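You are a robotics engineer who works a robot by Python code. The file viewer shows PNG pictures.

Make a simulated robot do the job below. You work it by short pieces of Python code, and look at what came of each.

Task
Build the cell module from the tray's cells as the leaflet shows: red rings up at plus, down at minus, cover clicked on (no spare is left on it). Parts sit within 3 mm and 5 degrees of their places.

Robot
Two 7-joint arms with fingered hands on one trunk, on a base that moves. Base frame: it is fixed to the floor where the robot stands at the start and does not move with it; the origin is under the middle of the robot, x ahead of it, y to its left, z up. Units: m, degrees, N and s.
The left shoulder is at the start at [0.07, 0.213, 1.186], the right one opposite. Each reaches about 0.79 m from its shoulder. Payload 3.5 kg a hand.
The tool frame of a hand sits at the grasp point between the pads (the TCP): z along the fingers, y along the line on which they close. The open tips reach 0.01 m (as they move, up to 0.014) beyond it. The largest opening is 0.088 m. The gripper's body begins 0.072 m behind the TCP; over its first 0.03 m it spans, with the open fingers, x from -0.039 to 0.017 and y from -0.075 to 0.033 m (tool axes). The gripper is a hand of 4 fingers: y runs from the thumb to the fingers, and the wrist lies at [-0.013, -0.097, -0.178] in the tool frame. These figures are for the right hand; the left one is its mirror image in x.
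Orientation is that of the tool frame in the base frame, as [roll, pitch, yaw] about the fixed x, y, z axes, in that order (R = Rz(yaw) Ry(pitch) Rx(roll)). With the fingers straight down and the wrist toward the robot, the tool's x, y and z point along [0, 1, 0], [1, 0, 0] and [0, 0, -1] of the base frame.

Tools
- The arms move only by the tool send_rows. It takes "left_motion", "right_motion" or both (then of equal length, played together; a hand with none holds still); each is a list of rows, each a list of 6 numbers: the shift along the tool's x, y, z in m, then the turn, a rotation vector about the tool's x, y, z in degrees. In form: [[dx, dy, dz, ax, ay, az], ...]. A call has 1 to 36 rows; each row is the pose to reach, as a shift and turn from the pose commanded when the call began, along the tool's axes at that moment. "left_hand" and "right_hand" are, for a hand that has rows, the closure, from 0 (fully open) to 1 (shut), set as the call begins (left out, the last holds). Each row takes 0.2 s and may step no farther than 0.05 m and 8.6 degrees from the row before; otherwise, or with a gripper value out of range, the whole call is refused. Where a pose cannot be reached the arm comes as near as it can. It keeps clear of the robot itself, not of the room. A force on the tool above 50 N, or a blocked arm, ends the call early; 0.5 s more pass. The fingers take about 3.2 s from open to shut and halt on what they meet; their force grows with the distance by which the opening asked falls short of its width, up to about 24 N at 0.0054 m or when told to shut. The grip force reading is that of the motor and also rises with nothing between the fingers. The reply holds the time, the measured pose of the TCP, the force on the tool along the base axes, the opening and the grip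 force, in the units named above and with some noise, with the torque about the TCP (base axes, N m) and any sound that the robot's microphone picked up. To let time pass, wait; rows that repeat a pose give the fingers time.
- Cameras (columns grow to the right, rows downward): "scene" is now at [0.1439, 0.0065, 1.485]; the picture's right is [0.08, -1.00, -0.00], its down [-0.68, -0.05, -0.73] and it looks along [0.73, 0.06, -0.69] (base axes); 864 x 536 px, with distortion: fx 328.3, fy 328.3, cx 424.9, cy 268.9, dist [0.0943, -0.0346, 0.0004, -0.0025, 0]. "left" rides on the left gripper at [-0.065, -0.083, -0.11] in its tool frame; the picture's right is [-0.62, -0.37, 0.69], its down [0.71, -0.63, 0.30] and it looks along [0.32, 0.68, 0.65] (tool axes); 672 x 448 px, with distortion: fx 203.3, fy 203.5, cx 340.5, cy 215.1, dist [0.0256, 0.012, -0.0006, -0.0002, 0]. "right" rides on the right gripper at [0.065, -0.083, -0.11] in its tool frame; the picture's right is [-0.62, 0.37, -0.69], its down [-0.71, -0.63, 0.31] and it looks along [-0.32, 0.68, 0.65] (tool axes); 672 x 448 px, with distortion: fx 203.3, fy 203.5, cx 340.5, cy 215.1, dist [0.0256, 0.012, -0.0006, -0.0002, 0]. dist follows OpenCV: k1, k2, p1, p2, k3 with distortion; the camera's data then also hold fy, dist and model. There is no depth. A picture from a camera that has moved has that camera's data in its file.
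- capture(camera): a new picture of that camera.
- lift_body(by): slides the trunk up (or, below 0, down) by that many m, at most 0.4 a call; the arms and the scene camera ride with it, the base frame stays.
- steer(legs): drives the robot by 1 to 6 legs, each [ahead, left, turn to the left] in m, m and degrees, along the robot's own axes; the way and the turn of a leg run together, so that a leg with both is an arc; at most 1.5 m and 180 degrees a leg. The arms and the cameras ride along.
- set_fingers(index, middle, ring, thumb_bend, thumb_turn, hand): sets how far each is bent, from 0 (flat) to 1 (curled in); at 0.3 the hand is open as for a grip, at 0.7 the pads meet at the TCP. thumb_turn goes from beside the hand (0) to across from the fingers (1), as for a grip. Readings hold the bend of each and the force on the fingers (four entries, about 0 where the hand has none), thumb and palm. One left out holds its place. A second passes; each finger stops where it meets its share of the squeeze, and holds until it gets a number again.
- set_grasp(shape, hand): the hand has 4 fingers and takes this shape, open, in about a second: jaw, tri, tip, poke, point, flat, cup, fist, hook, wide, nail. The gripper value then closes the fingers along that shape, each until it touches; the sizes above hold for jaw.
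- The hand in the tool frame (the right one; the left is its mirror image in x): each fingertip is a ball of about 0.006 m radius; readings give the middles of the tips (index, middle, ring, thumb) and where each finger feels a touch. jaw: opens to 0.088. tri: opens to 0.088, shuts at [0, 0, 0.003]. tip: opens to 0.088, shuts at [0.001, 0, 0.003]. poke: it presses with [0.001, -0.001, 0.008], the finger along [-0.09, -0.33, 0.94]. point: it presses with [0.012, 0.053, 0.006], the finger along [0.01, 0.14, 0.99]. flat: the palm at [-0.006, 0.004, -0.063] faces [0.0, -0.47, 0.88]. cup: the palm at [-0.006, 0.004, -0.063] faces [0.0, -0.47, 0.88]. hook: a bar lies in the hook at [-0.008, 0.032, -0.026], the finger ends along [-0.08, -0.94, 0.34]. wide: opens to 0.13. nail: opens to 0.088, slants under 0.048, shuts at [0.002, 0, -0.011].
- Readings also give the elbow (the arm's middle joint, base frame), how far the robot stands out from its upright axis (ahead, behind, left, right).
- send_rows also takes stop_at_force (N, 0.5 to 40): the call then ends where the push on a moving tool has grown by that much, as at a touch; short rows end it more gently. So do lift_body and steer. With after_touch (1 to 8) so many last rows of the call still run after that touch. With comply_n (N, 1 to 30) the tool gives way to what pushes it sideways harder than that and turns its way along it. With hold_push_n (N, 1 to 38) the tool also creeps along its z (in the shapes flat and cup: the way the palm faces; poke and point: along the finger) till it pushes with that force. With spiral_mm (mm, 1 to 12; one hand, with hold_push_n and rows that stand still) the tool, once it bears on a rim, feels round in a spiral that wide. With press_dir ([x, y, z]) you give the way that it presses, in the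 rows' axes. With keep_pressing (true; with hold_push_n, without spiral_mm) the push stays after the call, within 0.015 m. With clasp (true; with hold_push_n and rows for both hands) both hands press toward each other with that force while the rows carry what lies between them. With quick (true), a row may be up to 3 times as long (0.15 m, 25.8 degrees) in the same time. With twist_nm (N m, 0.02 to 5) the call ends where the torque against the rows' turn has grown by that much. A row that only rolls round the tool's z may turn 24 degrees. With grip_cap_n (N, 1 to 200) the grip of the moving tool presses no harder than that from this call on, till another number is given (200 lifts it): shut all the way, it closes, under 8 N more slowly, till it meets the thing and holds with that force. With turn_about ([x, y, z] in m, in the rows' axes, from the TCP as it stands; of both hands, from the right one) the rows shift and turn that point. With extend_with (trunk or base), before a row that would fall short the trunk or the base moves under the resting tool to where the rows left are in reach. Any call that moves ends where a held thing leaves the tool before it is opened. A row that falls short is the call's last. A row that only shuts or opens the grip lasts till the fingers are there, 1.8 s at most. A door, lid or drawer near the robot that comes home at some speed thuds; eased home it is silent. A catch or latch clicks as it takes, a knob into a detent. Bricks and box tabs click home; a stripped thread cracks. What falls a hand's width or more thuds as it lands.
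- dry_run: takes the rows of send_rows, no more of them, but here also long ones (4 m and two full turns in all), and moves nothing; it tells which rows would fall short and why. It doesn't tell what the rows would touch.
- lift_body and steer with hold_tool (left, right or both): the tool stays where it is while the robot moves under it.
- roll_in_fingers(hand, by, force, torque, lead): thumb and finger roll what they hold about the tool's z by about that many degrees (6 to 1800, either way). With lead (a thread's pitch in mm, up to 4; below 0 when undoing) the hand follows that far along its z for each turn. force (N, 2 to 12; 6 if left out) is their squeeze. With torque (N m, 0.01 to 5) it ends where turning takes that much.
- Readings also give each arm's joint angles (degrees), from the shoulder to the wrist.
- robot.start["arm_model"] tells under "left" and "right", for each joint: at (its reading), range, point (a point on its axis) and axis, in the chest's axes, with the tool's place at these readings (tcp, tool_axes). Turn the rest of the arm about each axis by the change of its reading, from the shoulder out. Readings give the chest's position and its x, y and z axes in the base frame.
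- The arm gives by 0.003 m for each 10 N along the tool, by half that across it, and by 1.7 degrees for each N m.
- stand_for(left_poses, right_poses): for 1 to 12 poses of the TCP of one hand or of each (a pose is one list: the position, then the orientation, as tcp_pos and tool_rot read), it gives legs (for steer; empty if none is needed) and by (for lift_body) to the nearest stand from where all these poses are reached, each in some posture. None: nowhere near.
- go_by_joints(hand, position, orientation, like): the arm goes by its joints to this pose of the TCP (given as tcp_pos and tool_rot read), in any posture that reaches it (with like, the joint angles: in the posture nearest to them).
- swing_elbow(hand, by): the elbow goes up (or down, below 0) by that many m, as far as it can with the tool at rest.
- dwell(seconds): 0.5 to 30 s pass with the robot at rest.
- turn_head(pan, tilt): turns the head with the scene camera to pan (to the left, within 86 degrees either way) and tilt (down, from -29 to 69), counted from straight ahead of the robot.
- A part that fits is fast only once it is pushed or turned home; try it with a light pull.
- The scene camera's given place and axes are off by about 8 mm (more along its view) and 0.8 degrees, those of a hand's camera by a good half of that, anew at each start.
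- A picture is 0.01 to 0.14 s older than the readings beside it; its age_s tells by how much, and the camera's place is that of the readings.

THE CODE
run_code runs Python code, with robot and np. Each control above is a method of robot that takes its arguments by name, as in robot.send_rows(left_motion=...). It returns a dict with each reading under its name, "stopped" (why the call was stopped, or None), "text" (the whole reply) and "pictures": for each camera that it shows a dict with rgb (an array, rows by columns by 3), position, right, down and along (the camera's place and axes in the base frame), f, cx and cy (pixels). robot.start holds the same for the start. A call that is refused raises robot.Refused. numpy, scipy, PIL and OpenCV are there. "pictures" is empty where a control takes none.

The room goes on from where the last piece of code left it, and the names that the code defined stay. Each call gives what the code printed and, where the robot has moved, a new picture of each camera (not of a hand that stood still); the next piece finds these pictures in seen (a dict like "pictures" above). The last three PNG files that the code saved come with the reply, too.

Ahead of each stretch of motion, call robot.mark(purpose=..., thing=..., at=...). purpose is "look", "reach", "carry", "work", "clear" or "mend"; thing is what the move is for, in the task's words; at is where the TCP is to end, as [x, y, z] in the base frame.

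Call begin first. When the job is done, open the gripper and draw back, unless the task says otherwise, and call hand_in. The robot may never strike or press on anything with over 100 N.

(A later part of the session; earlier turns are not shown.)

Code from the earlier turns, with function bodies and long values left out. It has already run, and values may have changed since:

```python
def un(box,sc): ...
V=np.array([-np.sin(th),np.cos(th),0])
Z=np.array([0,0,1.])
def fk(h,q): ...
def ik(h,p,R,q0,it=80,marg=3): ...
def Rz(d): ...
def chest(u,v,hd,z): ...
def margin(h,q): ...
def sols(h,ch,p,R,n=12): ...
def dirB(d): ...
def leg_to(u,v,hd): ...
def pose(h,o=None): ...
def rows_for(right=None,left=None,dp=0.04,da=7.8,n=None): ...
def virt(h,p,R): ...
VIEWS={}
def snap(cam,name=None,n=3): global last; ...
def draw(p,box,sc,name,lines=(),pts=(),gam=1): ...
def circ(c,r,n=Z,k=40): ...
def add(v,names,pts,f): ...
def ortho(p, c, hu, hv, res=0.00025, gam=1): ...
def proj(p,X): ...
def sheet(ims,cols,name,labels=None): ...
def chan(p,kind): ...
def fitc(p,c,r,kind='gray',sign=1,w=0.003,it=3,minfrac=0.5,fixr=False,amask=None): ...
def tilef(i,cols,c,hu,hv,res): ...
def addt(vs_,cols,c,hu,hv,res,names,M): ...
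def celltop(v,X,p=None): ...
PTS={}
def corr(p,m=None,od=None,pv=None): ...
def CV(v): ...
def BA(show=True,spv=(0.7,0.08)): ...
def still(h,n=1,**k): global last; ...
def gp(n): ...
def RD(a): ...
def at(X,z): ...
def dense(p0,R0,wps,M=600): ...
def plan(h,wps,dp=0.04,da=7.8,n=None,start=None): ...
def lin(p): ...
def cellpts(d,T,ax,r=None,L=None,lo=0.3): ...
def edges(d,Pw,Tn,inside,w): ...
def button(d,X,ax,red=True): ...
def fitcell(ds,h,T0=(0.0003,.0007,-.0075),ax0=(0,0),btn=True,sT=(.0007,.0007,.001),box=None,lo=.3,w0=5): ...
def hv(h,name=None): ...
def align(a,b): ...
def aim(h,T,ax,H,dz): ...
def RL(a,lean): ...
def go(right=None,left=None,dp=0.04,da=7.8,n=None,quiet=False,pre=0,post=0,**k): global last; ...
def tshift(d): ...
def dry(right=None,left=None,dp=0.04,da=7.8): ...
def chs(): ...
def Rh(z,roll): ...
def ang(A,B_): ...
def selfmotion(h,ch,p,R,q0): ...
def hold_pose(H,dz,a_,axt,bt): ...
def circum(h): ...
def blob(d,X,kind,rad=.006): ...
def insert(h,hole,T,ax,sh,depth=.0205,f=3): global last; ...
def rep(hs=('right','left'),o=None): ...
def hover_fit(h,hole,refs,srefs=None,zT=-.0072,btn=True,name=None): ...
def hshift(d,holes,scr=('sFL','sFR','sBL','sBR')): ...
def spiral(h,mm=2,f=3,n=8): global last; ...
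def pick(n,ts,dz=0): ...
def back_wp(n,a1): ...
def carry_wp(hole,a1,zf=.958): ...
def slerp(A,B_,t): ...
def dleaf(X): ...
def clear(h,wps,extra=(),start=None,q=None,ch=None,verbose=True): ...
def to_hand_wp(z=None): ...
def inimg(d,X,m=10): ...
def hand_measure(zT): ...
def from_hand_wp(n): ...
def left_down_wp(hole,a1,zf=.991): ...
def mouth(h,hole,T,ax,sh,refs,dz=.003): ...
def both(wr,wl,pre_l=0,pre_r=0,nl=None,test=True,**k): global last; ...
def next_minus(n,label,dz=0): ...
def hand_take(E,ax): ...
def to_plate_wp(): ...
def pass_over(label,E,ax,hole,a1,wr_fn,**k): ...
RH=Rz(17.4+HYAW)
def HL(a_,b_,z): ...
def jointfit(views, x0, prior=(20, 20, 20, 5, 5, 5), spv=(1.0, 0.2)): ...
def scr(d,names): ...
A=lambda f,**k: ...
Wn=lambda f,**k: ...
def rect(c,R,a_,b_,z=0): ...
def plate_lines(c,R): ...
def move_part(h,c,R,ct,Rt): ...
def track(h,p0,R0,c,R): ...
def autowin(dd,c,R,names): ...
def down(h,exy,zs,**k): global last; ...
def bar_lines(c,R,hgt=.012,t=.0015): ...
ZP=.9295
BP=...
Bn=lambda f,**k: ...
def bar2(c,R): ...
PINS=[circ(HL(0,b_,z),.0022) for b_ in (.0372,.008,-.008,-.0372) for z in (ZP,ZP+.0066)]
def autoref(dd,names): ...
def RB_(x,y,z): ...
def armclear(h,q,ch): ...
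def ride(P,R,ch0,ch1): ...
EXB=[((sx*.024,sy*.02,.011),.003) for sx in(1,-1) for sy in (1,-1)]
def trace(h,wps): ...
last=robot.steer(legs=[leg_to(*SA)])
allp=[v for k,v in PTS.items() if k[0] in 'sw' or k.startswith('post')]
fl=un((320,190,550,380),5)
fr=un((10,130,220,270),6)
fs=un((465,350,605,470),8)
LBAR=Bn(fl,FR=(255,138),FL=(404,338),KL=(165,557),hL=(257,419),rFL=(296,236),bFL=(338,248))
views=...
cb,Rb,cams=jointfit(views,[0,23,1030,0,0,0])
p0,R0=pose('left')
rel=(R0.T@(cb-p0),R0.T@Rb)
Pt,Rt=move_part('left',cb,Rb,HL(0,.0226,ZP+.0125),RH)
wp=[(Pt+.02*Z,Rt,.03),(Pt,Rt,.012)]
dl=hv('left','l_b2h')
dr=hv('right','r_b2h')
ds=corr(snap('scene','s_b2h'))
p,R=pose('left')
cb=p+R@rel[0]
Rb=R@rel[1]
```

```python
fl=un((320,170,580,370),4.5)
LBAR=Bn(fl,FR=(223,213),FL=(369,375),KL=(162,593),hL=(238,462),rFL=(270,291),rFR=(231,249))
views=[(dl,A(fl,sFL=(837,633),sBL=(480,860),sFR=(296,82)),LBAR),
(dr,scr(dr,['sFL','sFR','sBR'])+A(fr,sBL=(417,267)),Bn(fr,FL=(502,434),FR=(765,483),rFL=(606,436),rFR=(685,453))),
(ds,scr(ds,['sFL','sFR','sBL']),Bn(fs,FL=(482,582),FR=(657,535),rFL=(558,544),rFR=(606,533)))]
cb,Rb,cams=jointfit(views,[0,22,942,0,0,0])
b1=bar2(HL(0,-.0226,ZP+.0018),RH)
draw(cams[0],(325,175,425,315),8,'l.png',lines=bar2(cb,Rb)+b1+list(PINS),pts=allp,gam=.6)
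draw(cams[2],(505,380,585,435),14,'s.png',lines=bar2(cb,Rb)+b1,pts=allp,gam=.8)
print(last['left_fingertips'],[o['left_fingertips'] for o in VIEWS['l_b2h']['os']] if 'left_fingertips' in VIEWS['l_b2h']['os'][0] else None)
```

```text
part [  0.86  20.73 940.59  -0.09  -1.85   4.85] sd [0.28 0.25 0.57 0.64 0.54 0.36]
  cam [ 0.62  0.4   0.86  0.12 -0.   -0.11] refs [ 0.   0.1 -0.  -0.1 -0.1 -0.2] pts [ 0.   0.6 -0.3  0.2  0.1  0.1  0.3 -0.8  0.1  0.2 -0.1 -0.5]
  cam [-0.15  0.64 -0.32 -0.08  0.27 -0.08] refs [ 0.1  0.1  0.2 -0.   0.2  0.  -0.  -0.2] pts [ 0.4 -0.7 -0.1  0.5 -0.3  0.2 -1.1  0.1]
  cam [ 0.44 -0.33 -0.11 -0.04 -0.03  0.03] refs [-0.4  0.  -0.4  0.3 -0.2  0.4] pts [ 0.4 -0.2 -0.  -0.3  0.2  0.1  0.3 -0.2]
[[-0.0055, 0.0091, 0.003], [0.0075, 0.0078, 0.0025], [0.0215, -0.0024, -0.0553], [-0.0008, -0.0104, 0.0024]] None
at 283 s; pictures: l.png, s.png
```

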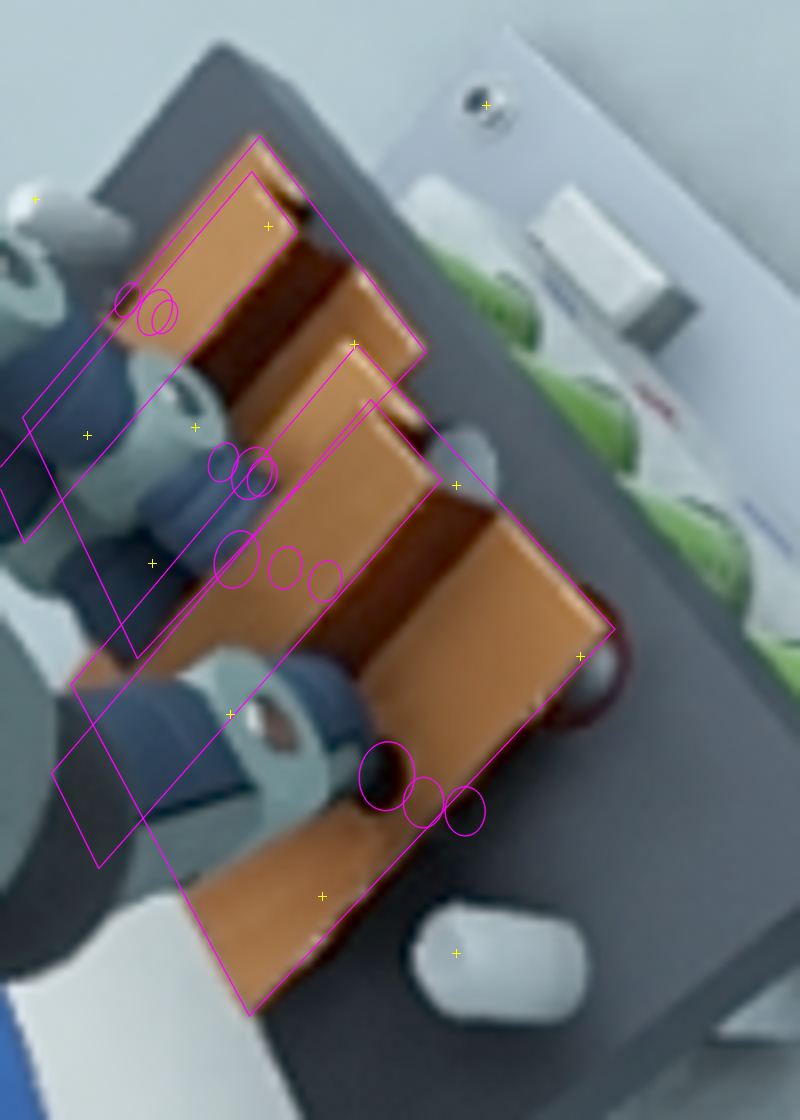

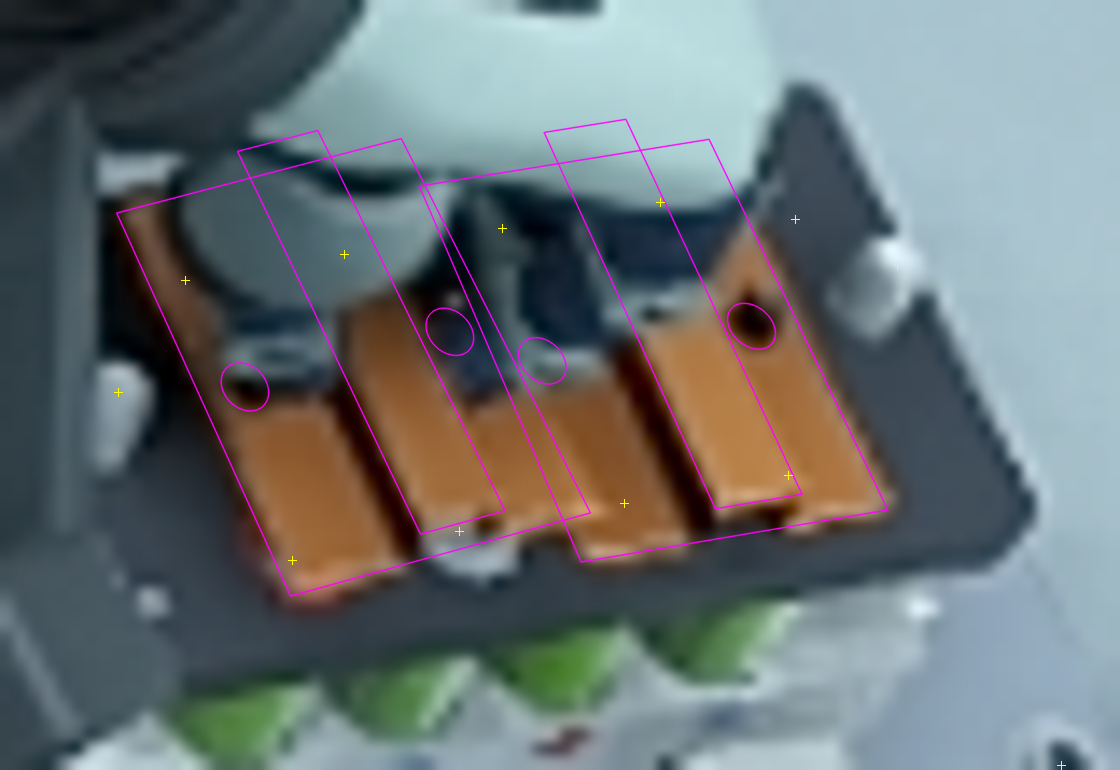

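```python
p0,R0=pose('left');rel=(R0.T@(cb-p0),R0.T@Rb)
Pt,Rt=move_part('left',cb,Rb,HL(0,.0226,ZP+.0105),RH)
go(left=[(Pt,Rt)],n=2)
dl=hv('left','l_b2i');dr=hv('right','r_b2i');ds=corr(snap('scene','s_b2i'))
p,R=pose('left');cb=p+R@rel[0];Rb=R@rel[1];print(RH.T@(cb-HL(0,0,0))*1e3)
draw(dl,(320,170,580,370),4.5,'l.png',lines=[],pts=[],gam=.8)
draw(dr,(10,130,220,270),6,'r.png',lines=[],pts=[],gam=.8)
draw(ds,(465,350,605,470),8,'s.png',lines=[],pts=[],gam=.8)
```

```text
t 284.2  {'left_touch': [[-0.0067, 0.0047, 0.0032], [0.0068, 0.0036, 0.0026], None, [-0.0013, -0.0071, 0.002]]} chestz 1.2556
  left [ 0.6557 -0.2595  0.9479] y [-0.073 -0.997  0.017] z [-0.02  -0.016 -1.   ] F [-0.8  0.  -0.2] open 0.0071 ff [6.4, 6.3, 0.0, 0.1, 12.8, 0.0] q [115, 8, 35, 108, 3, 11, -56]
[  0.6989  24.8182 938.0386]
at 284 s; pictures: scene, left, l.png, r.png, s.png
```

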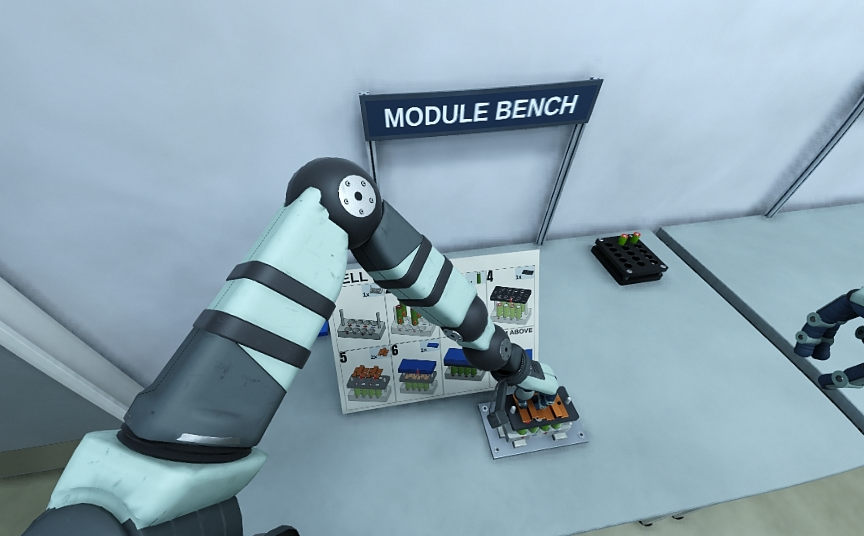

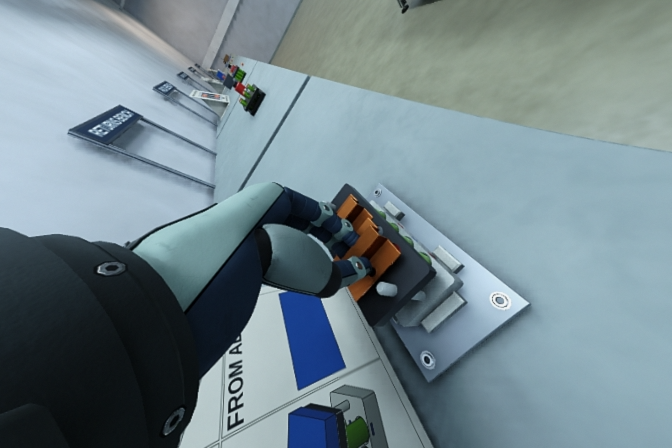

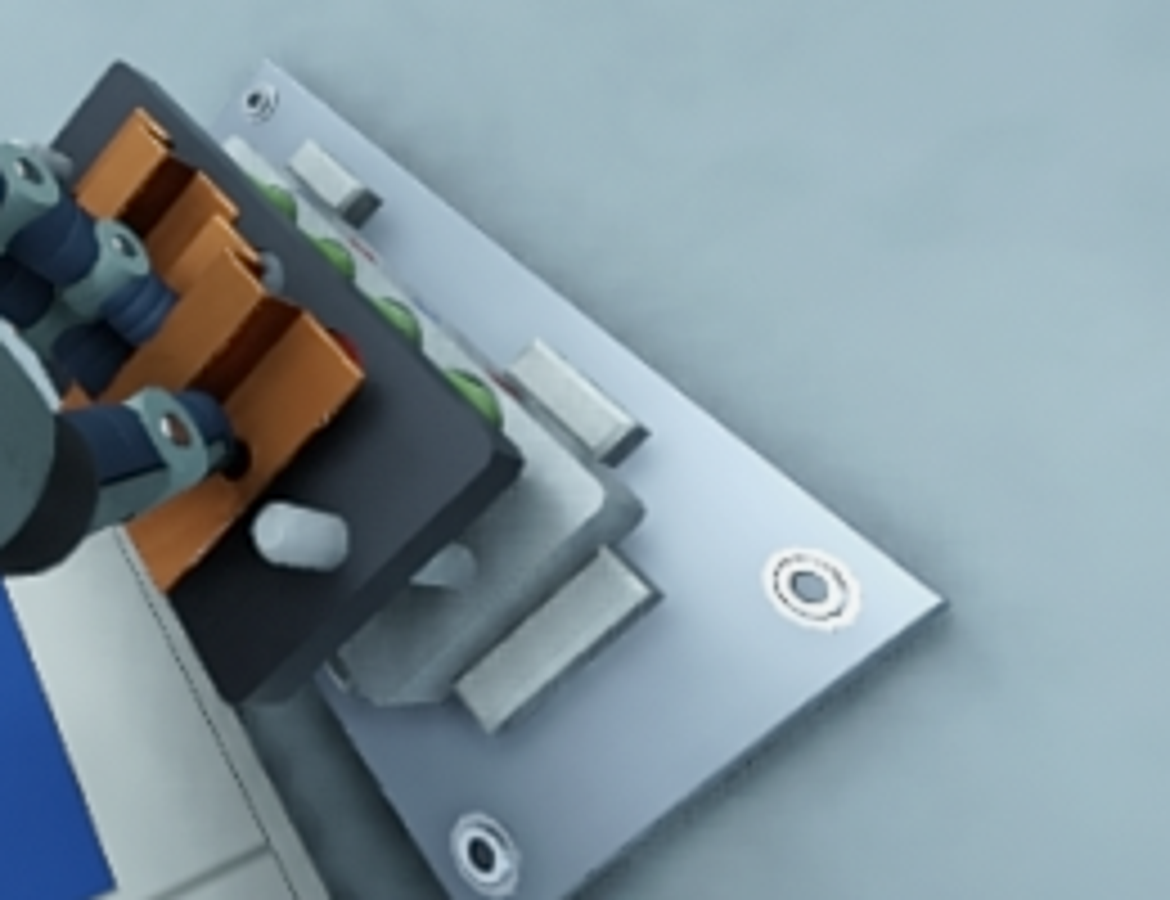

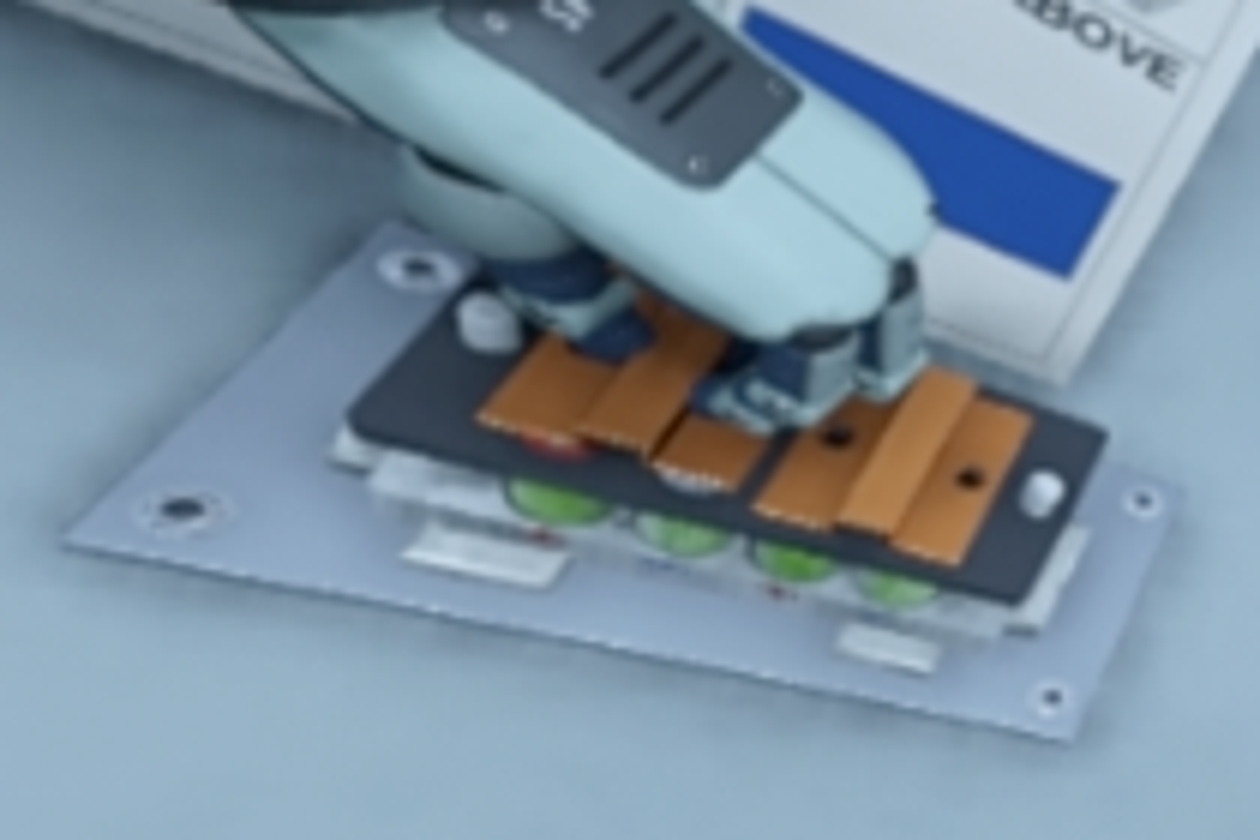

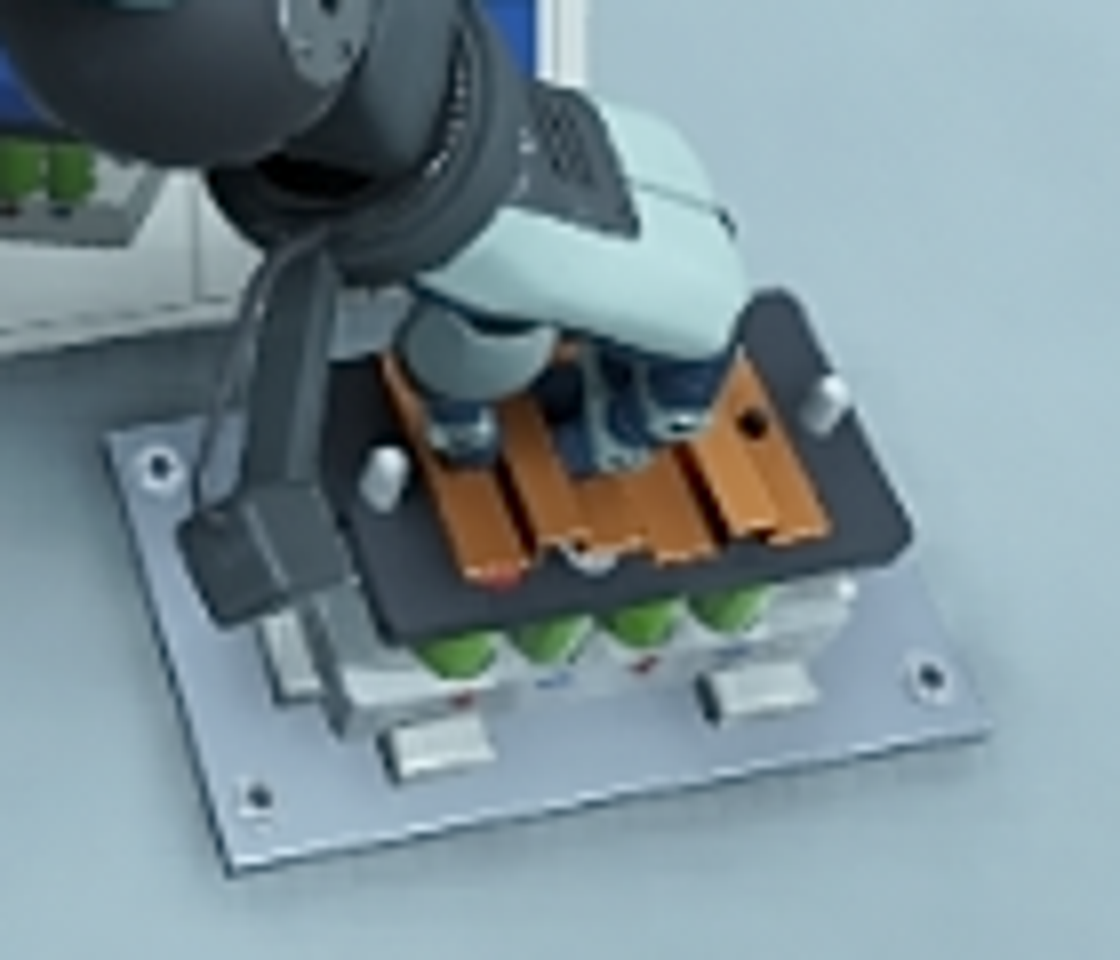

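```python
for k,w in BP.items():PTS['1'+k]=HL(0,-.0226,ZP+.0018)+RH@np.array(w)
LBAR=Bn(fl,FR=(221,213),FL=(367,375),KL=(162,595),hL=(236,461),rFL=(268,290),rFR=(229,248))
views=[(dl,A(fl,sFL=(810,588),sBL=(483,854),sFR=(259,102),**{'1FR':(142,107),'1FL':(240,215),'1rFL':(170,151)}),LBAR),
(dr,scr(dr,['sFL','sFR','sBR','sBL'])+A(fr,**{'1FL':(751,508),'1FR':(960,562)}),Bn(fr,FL=(473,418),FR=(740,488),rFL=(577,428),rFR=(654,449))),
(ds,scr(ds,['sFL','sFR','sBL'])+A(fs,**{'1FL':(656,560),'1FR':(833,530)}),Bn(fs,FL=(463,577),FR=(645,541),rFL=(536,541),rFR=(587,532)))]
cb,Rb,cams=jointfit(views,[0,24,939,0,0,0])
draw(cams[0],(325,175,425,315),8,'l.png',lines=bar2(cb,Rb)+b1+list(PINS),pts=allp,gam=.45)
```

```text
part [  1.08  23.73 939.96   0.07  -0.02   0.72] sd [0.22 0.24 0.42 0.66 0.54 0.36]
  cam [-1.31 -0.86  0.29  0.08  0.05 -0.12] refs [ 0.1  0.2  0.1 -0.1  0.1 -0.1  0.   0.1  0.  -0.4 -0.7 -0. ] pts [-0.1  0.9 -0.2 -0.  -0.  -0.1  0.5 -0.5  0.1  0.4 -0.1 -0.2]
  cam [ 0.02 -0.19 -0.13 -0.1   0.26 -0.18] refs [ 0.   0.2  0.2  0.2  0.3  0.2 -0.1  0.1  0.7 -0.1 -0.4  0.1] pts [ 0.6 -0.1 -0.6 -0.4 -0.1 -0.  -0.6 -0.2]
  cam [ 0.4   0.33  0.19 -0.03 -0.05  0.04] refs [-0.2 -0.1 -0.1 -0.1  0.   0.2 -0.1 -0.  -0.3 -0. ] pts [ 0.3 -0.3 -0.2  0.   0.6  0.2  0.5  0.2]
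at 284 s; pictures: l.png
```

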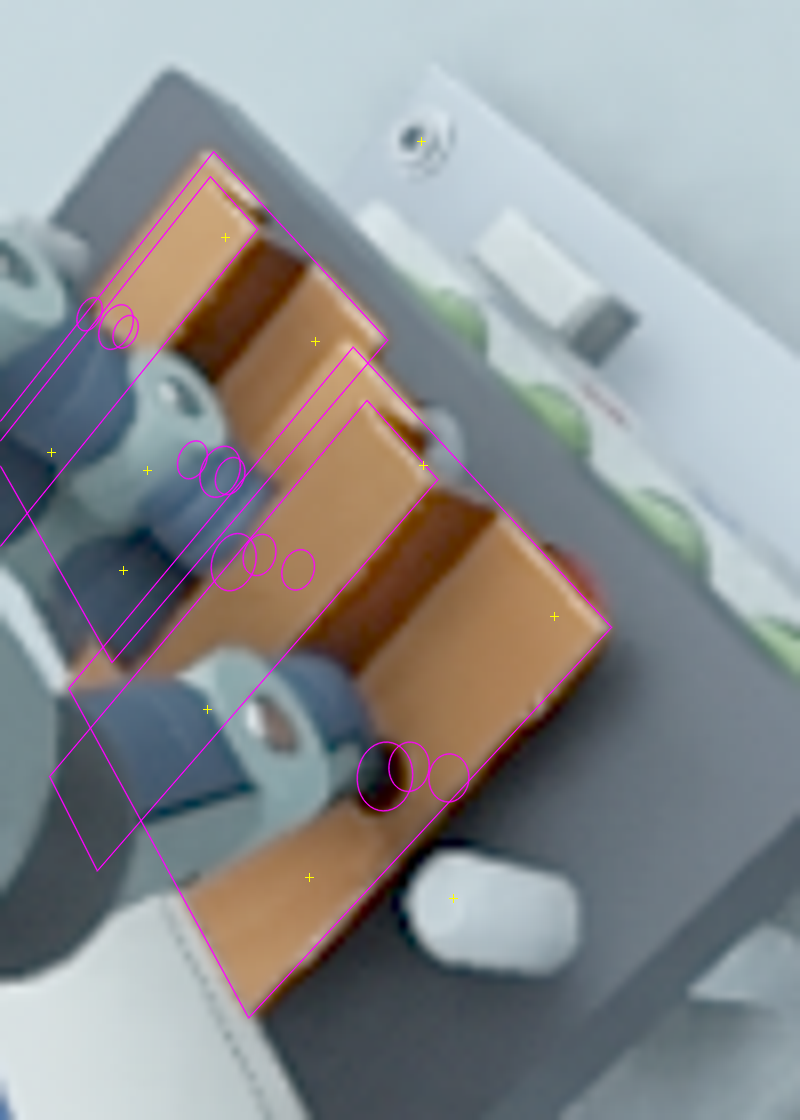

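```python
p0,R0=pose('left');rel=(R0.T@(cb-p0),R0.T@Rb)
down('left',RH@np.array([-.001,-.001,0]),[.0003,.001,.003,.005,.007,.009],stop_at_force=2.5)
dl=hv('left','l_b2j');dr=hv('right','r_b2j');ds=corr(snap('scene','s_b2j'))
p,R=pose('left');cb=p+R@rel[0];Rb=R@rel[1];print(RH.T@(cb-HL(0,0,0))*1e3)
draw(dl,(320,170,580,370),4.5,'l.png',lines=[],pts=[],gam=.8)
draw(dr,(10,130,220,270),6,'r.png',lines=[],pts=[],gam=.8)
draw(ds,(465,350,605,470),8,'s.png',lines=[],pts=[],gam=.8)
```

```text
t 286.0 STOPPED stopped in row 6 (left hand): the force on the tool changed by as much as was asked; the c {'left_touch': [[-0.0061, 0.0048, 0.0028], [0.007, 0.0044, 0.0032], None, [-0.0001, -0.008, 0.0026]]} chestz 1.2556
  left [ 0.6539 -0.2623  0.9451] y [-0.073 -0.997  0.017] z [-0.02  -0.016 -1.   ] F [-0.3  0.6  1. ] open 0.007 ff [6.0, 7.1, 0.1, 0.1, 15.0, 0.0] q [114, 7, 35, 108, 3, 11, -56]
  went [-1.8457 -2.8799 -2.8   ] torque [ 0.0095 -0.003  -0.01  ]
[ -0.7927  20.8661 937.1564]
at 286 s; pictures: scene, left, l.png, r.png, s.png
```

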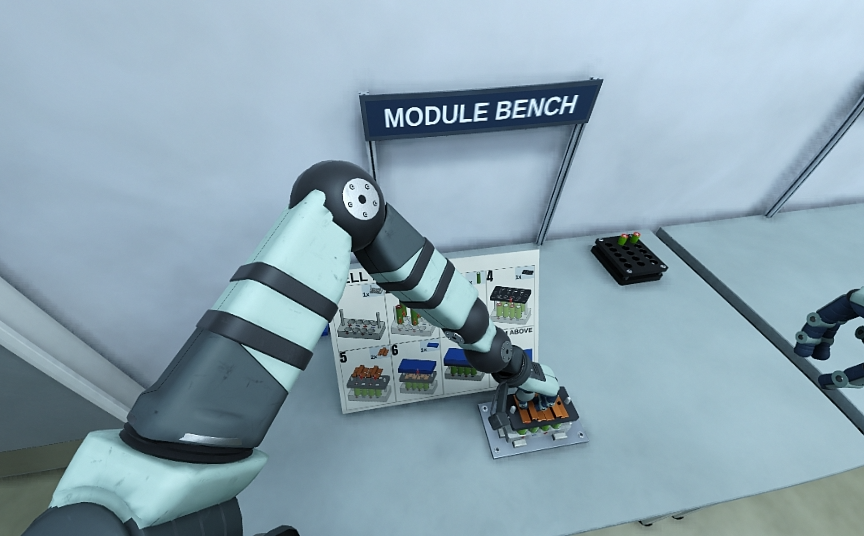

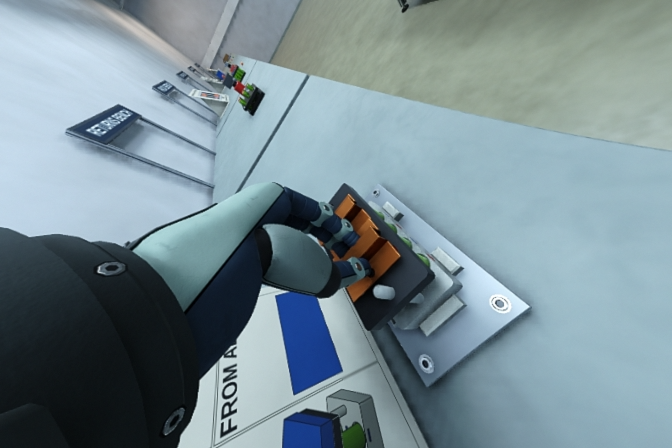

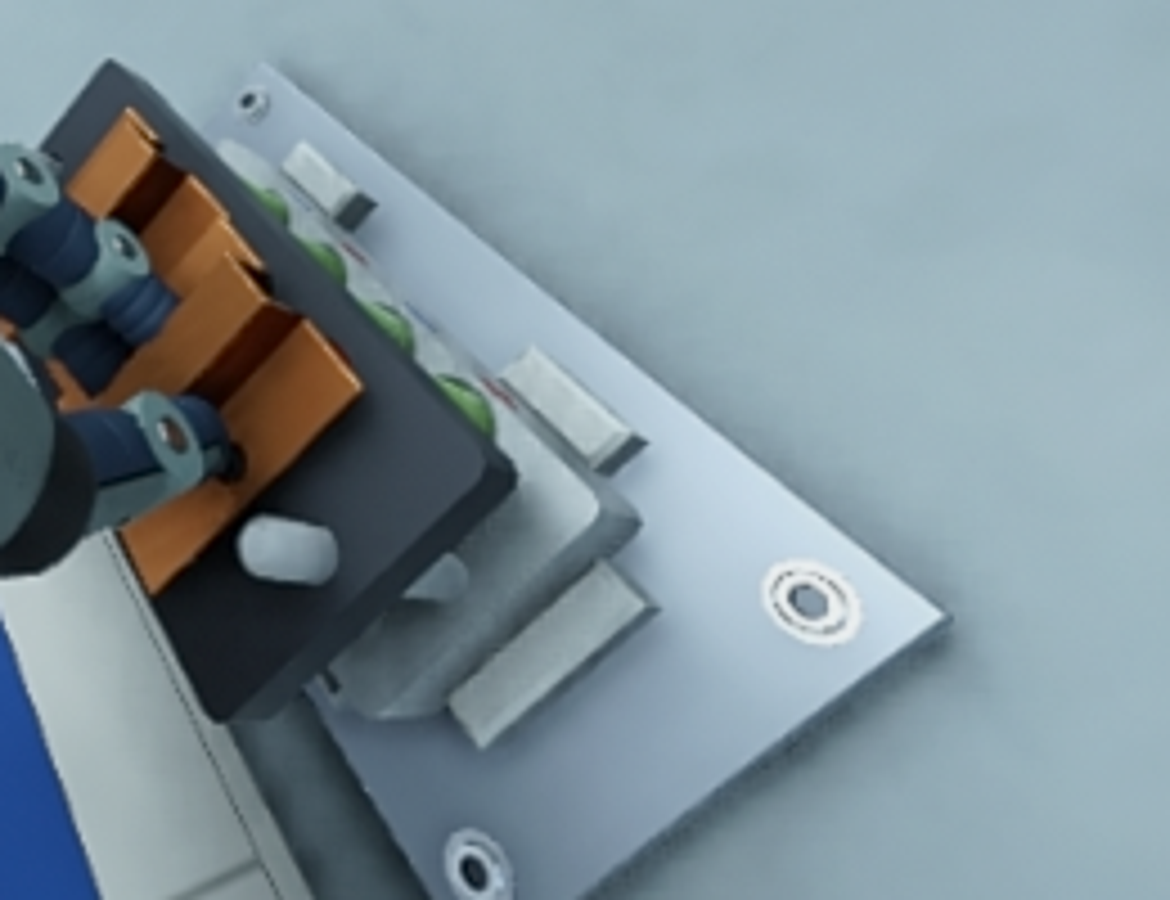

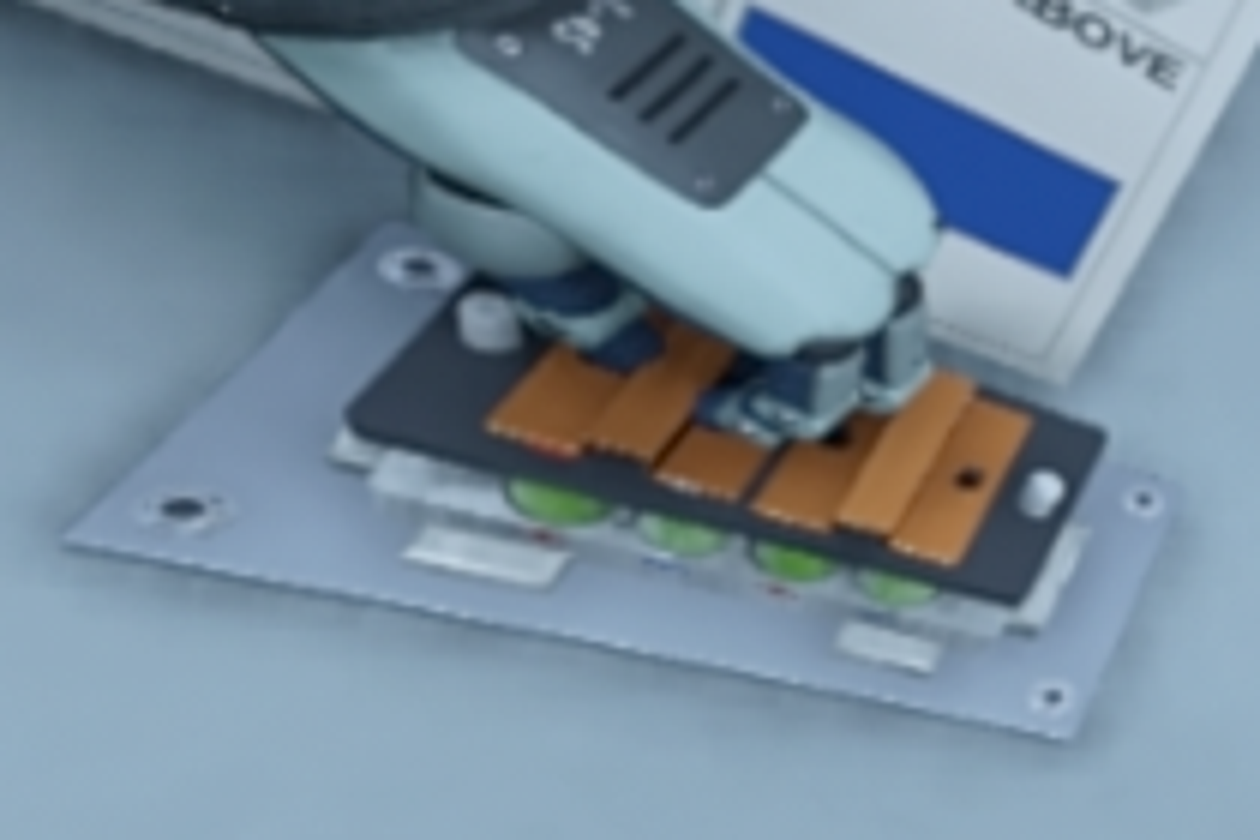

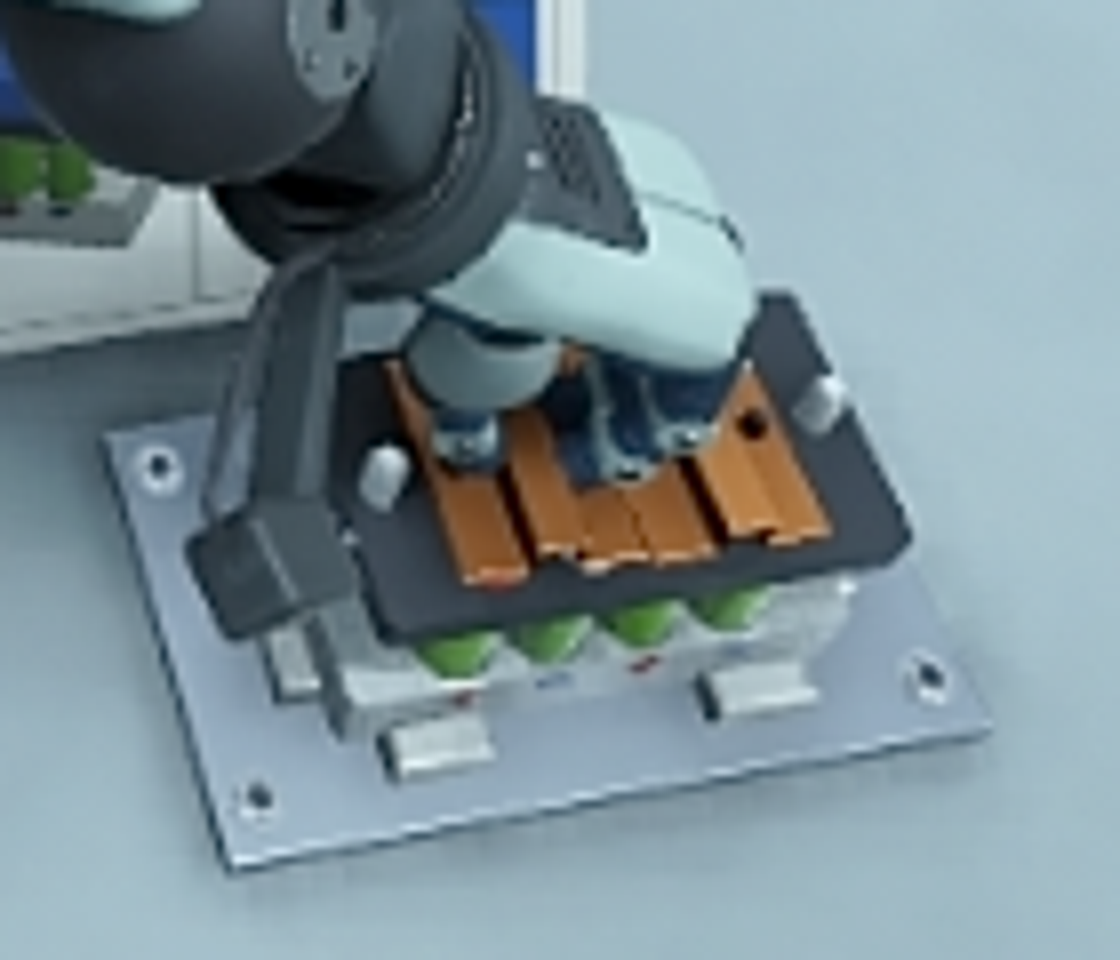

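```python
LBAR=Bn(fl,FR=(225,217),FL=(365,386),KL=(153,596),hL=(231,464),rFL=(272,299),rFR=(227,252))
views=[(dl,A(fl,sFL=(810,601),sBL=(477,871),sFR=(251,103),**{'1FR':(131,106),'1rFL':(159,151)}),LBAR),
(dr,scr(dr,['sFL','sFR','sBR','sBL'])+A(fr,**{'1FL':(751,508),'1FR':(960,562)}),Bn(fr,FL=(484,429),FR=(742,497),rFL=(588,440),rFR=(657,459))),
(ds,scr(ds,['sFL','sFR','sBL'])+A(fs,**{'1FL':(656,560),'1FR':(833,532)}),Bn(fs,FL=(463,583),FR=(650,554),rFL=(538,552),rFR=(590,544)))]
cb,Rb,cams=jointfit(views,[0,23,936,0,0,0])
draw(cams[0],(325,175,425,315),8,'l.png',lines=bar2(cb,Rb)+b1+list(PINS),pts=allp,gam=.45)
draw(cams[0],(355,255,390,290),25,'l2.png',gam=.4)
for n in ('hL','hR'):print(n,RH.T@(cb+Rb@np.array(BP[n])-HL(0,0,ZP))*1e3)
```

```text
part [  0.79  21.66 935.58  -0.43  -1.19  -1.04] sd [0.22 0.26 0.46 0.78 0.59 0.36]
  cam [-0.64  0.66  0.79  0.02  0.12 -0.16] refs [ 0.2  0.2 -0.1 -0.1  0.3 -0.4 -0.1  0.2 -1.1  0.2] pts [-0.4  0.7 -0.1 -0.1 -0.  -0.3  0.6 -0.2 -0.4  0.   1.   0.1]
  cam [ 0.19 -0.37 -0.13 -0.1   0.24 -0.16] refs [ 0.1  0.3  0.2  0.2  0.2  0.3 -0.2  0.2  0.7 -0.1 -0.3  0. ] pts [ 0.7 -0.4 -0.2 -0.1 -0.6 -0.3 -0.2 -0. ]
  cam [ 0.2   0.06  0.32 -0.04 -0.06  0.01] refs [-0.2 -0.1 -0.1  0.2  0.1  0.3 -0.1  0.  -0.3 -0.2] pts [ 0.3 -0.2 -0.6 -0.1  0.5  0.1  0.3  0.1]
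hL [ 1.0513 36.2572  5.979 ]
hR [0.5215 7.0628 6.1902]
at 286 s; pictures: l.png, l2.png
```

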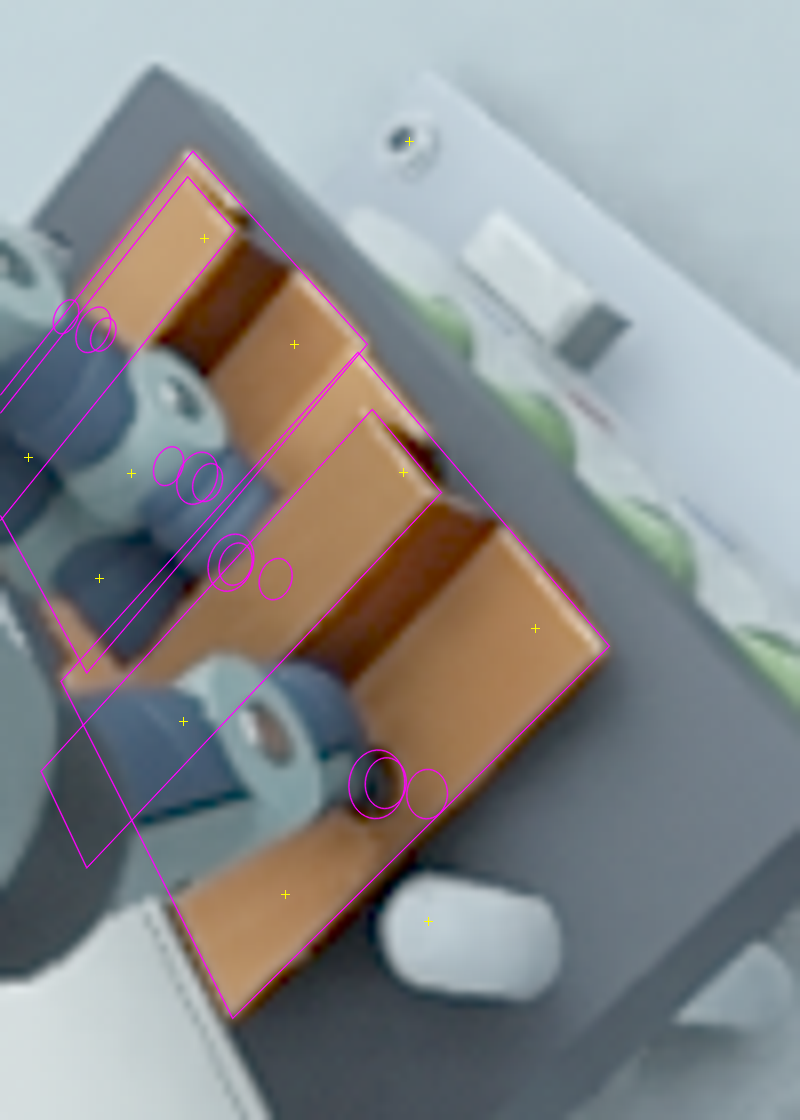

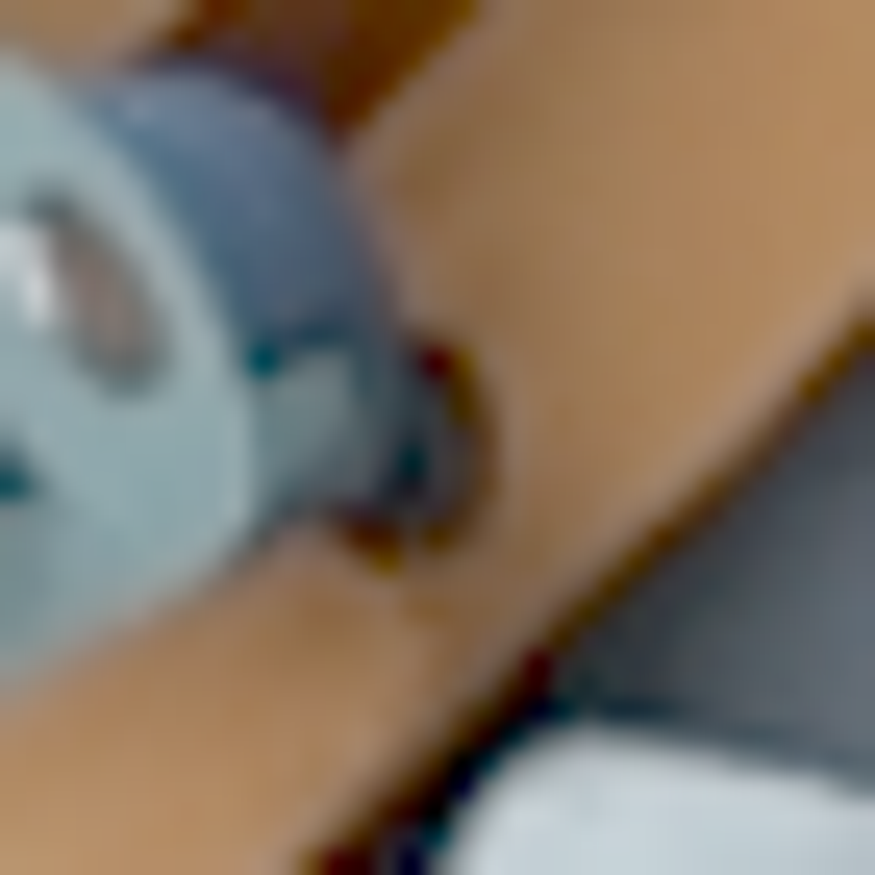

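```python
robot.mark(purpose='clear',thing='second copper bar',at=[float(x) for x in at(pose('left')[0],.985)])
still('left',2,left_hand=.79)
dl=hv('left','l_b2k');dr=hv('right','r_b2k');ds=corr(snap('scene','s_b2k'))
b2=bar2(HL(0,.0226,ZP+.0018),RH)
draw(dl,(325,175,425,315),8,'l.png',lines=b1+b2,gam=.6)
draw(ds,(505,380,585,435),14,'s.png',lines=b1+b2,gam=.8)
```

```text
t 287.4  {'left_mean force': [-0.03, -0.54, 0.99], 'left_touch': [None, None, None, [-0.0012, -0.0176, 0.0081]], 'right_mean force': [0.01, 0.14, -0.11]} chestz 1.2556
  left [ 0.6549 -0.2621  0.9446] y [-0.071 -0.997  0.019] z [-0.017 -0.018 -1.   ] F [-0.1 -2.1  1.8] open 0.0181 ff [0.1, 0.0, 0.0, 0.1, 3.4, 0.0] q [114, 7, 35, 108, 3, 11, -56]
    tips [[-0.0057, 0.0129, 0.0035], [0.0069, 0.0144, 0.0039], [0.0215, -0.0024, -0.0553], [0.0012, -0.016, 0.0012]]
at 287 s; pictures: scene, left, l.png, s.png
```

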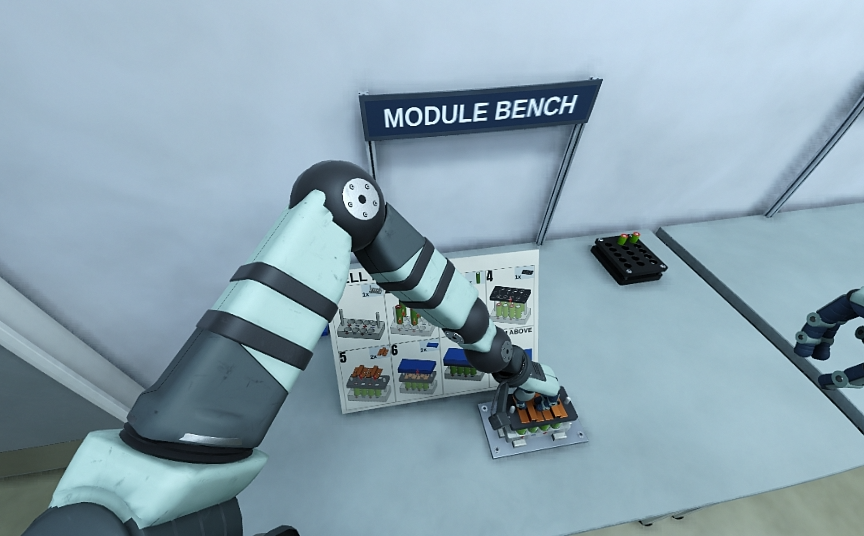

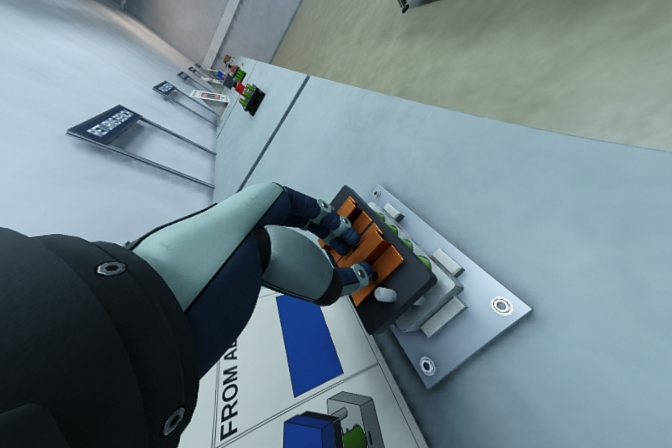

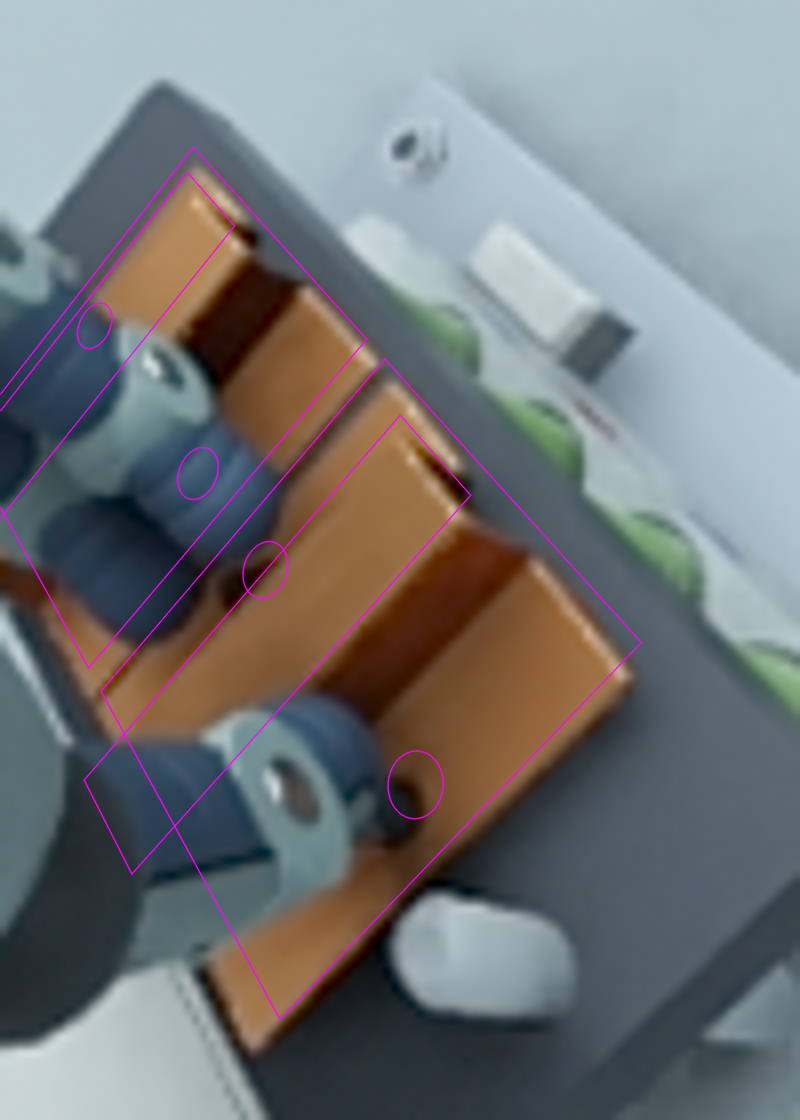

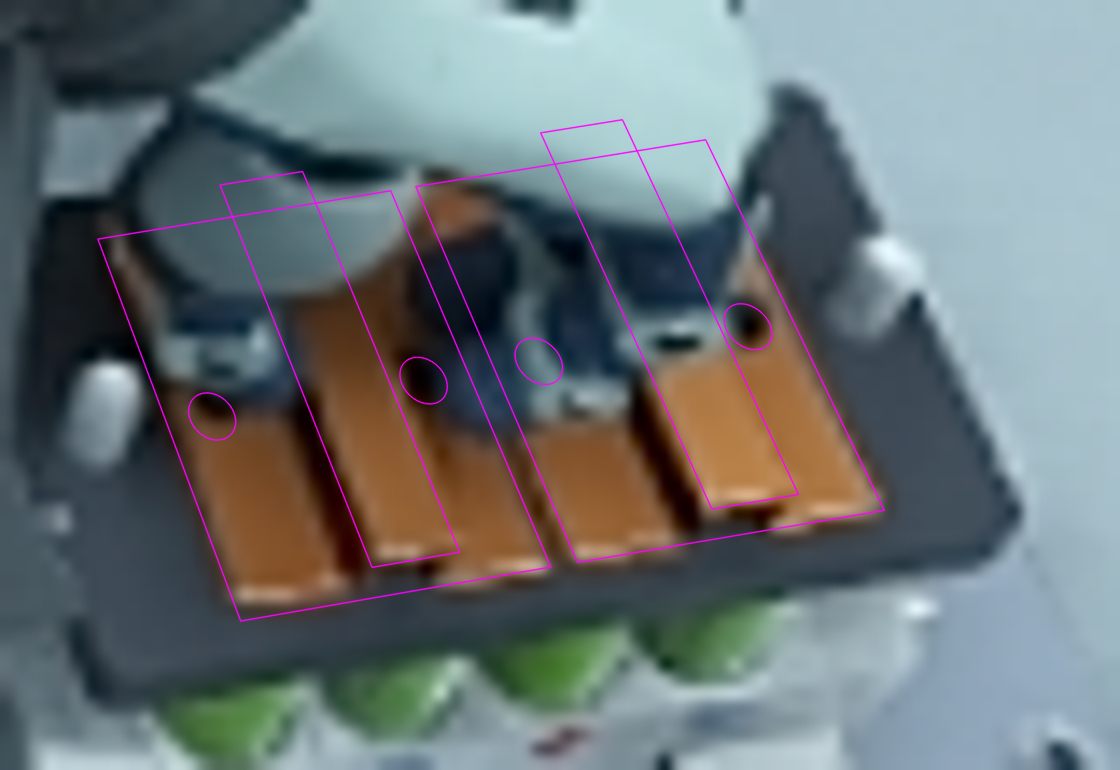

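```python
p,R=pose('left')
go(left=[(at(p,.965),R,.015),(at(p,1.0)+.01*V,RD(-90),.03)])
dl=hv('left','l_b2l');dr=hv('right','r_b2l');ds=corr(snap('scene','s_b2l'))
draw(dl,(320,170,580,370),4.5,'l.png',lines=[],pts=[],gam=.8)
draw(dr,(10,130,220,270),6,'r.png',lines=[],pts=[],gam=.8)
draw(ds,(465,350,605,470),8,'s.png',lines=[],pts=[],gam=.8)
```

```text
t 288.6  {} chestz 1.2554
  left [ 0.6537 -0.2519  1.0008] y [-0.009 -1.    -0.003] z [ 0.004  0.003 -1.   ] F [-0.3 -0.1 -0.4] open 0.0177 ff [0.0, 0.1, 0.0, 0.0, 0.0, 0.0] q [125, 8, 38, 115, 9, 10, -47]
at 289 s; pictures: scene, left, l.png, r.png, s.png
```

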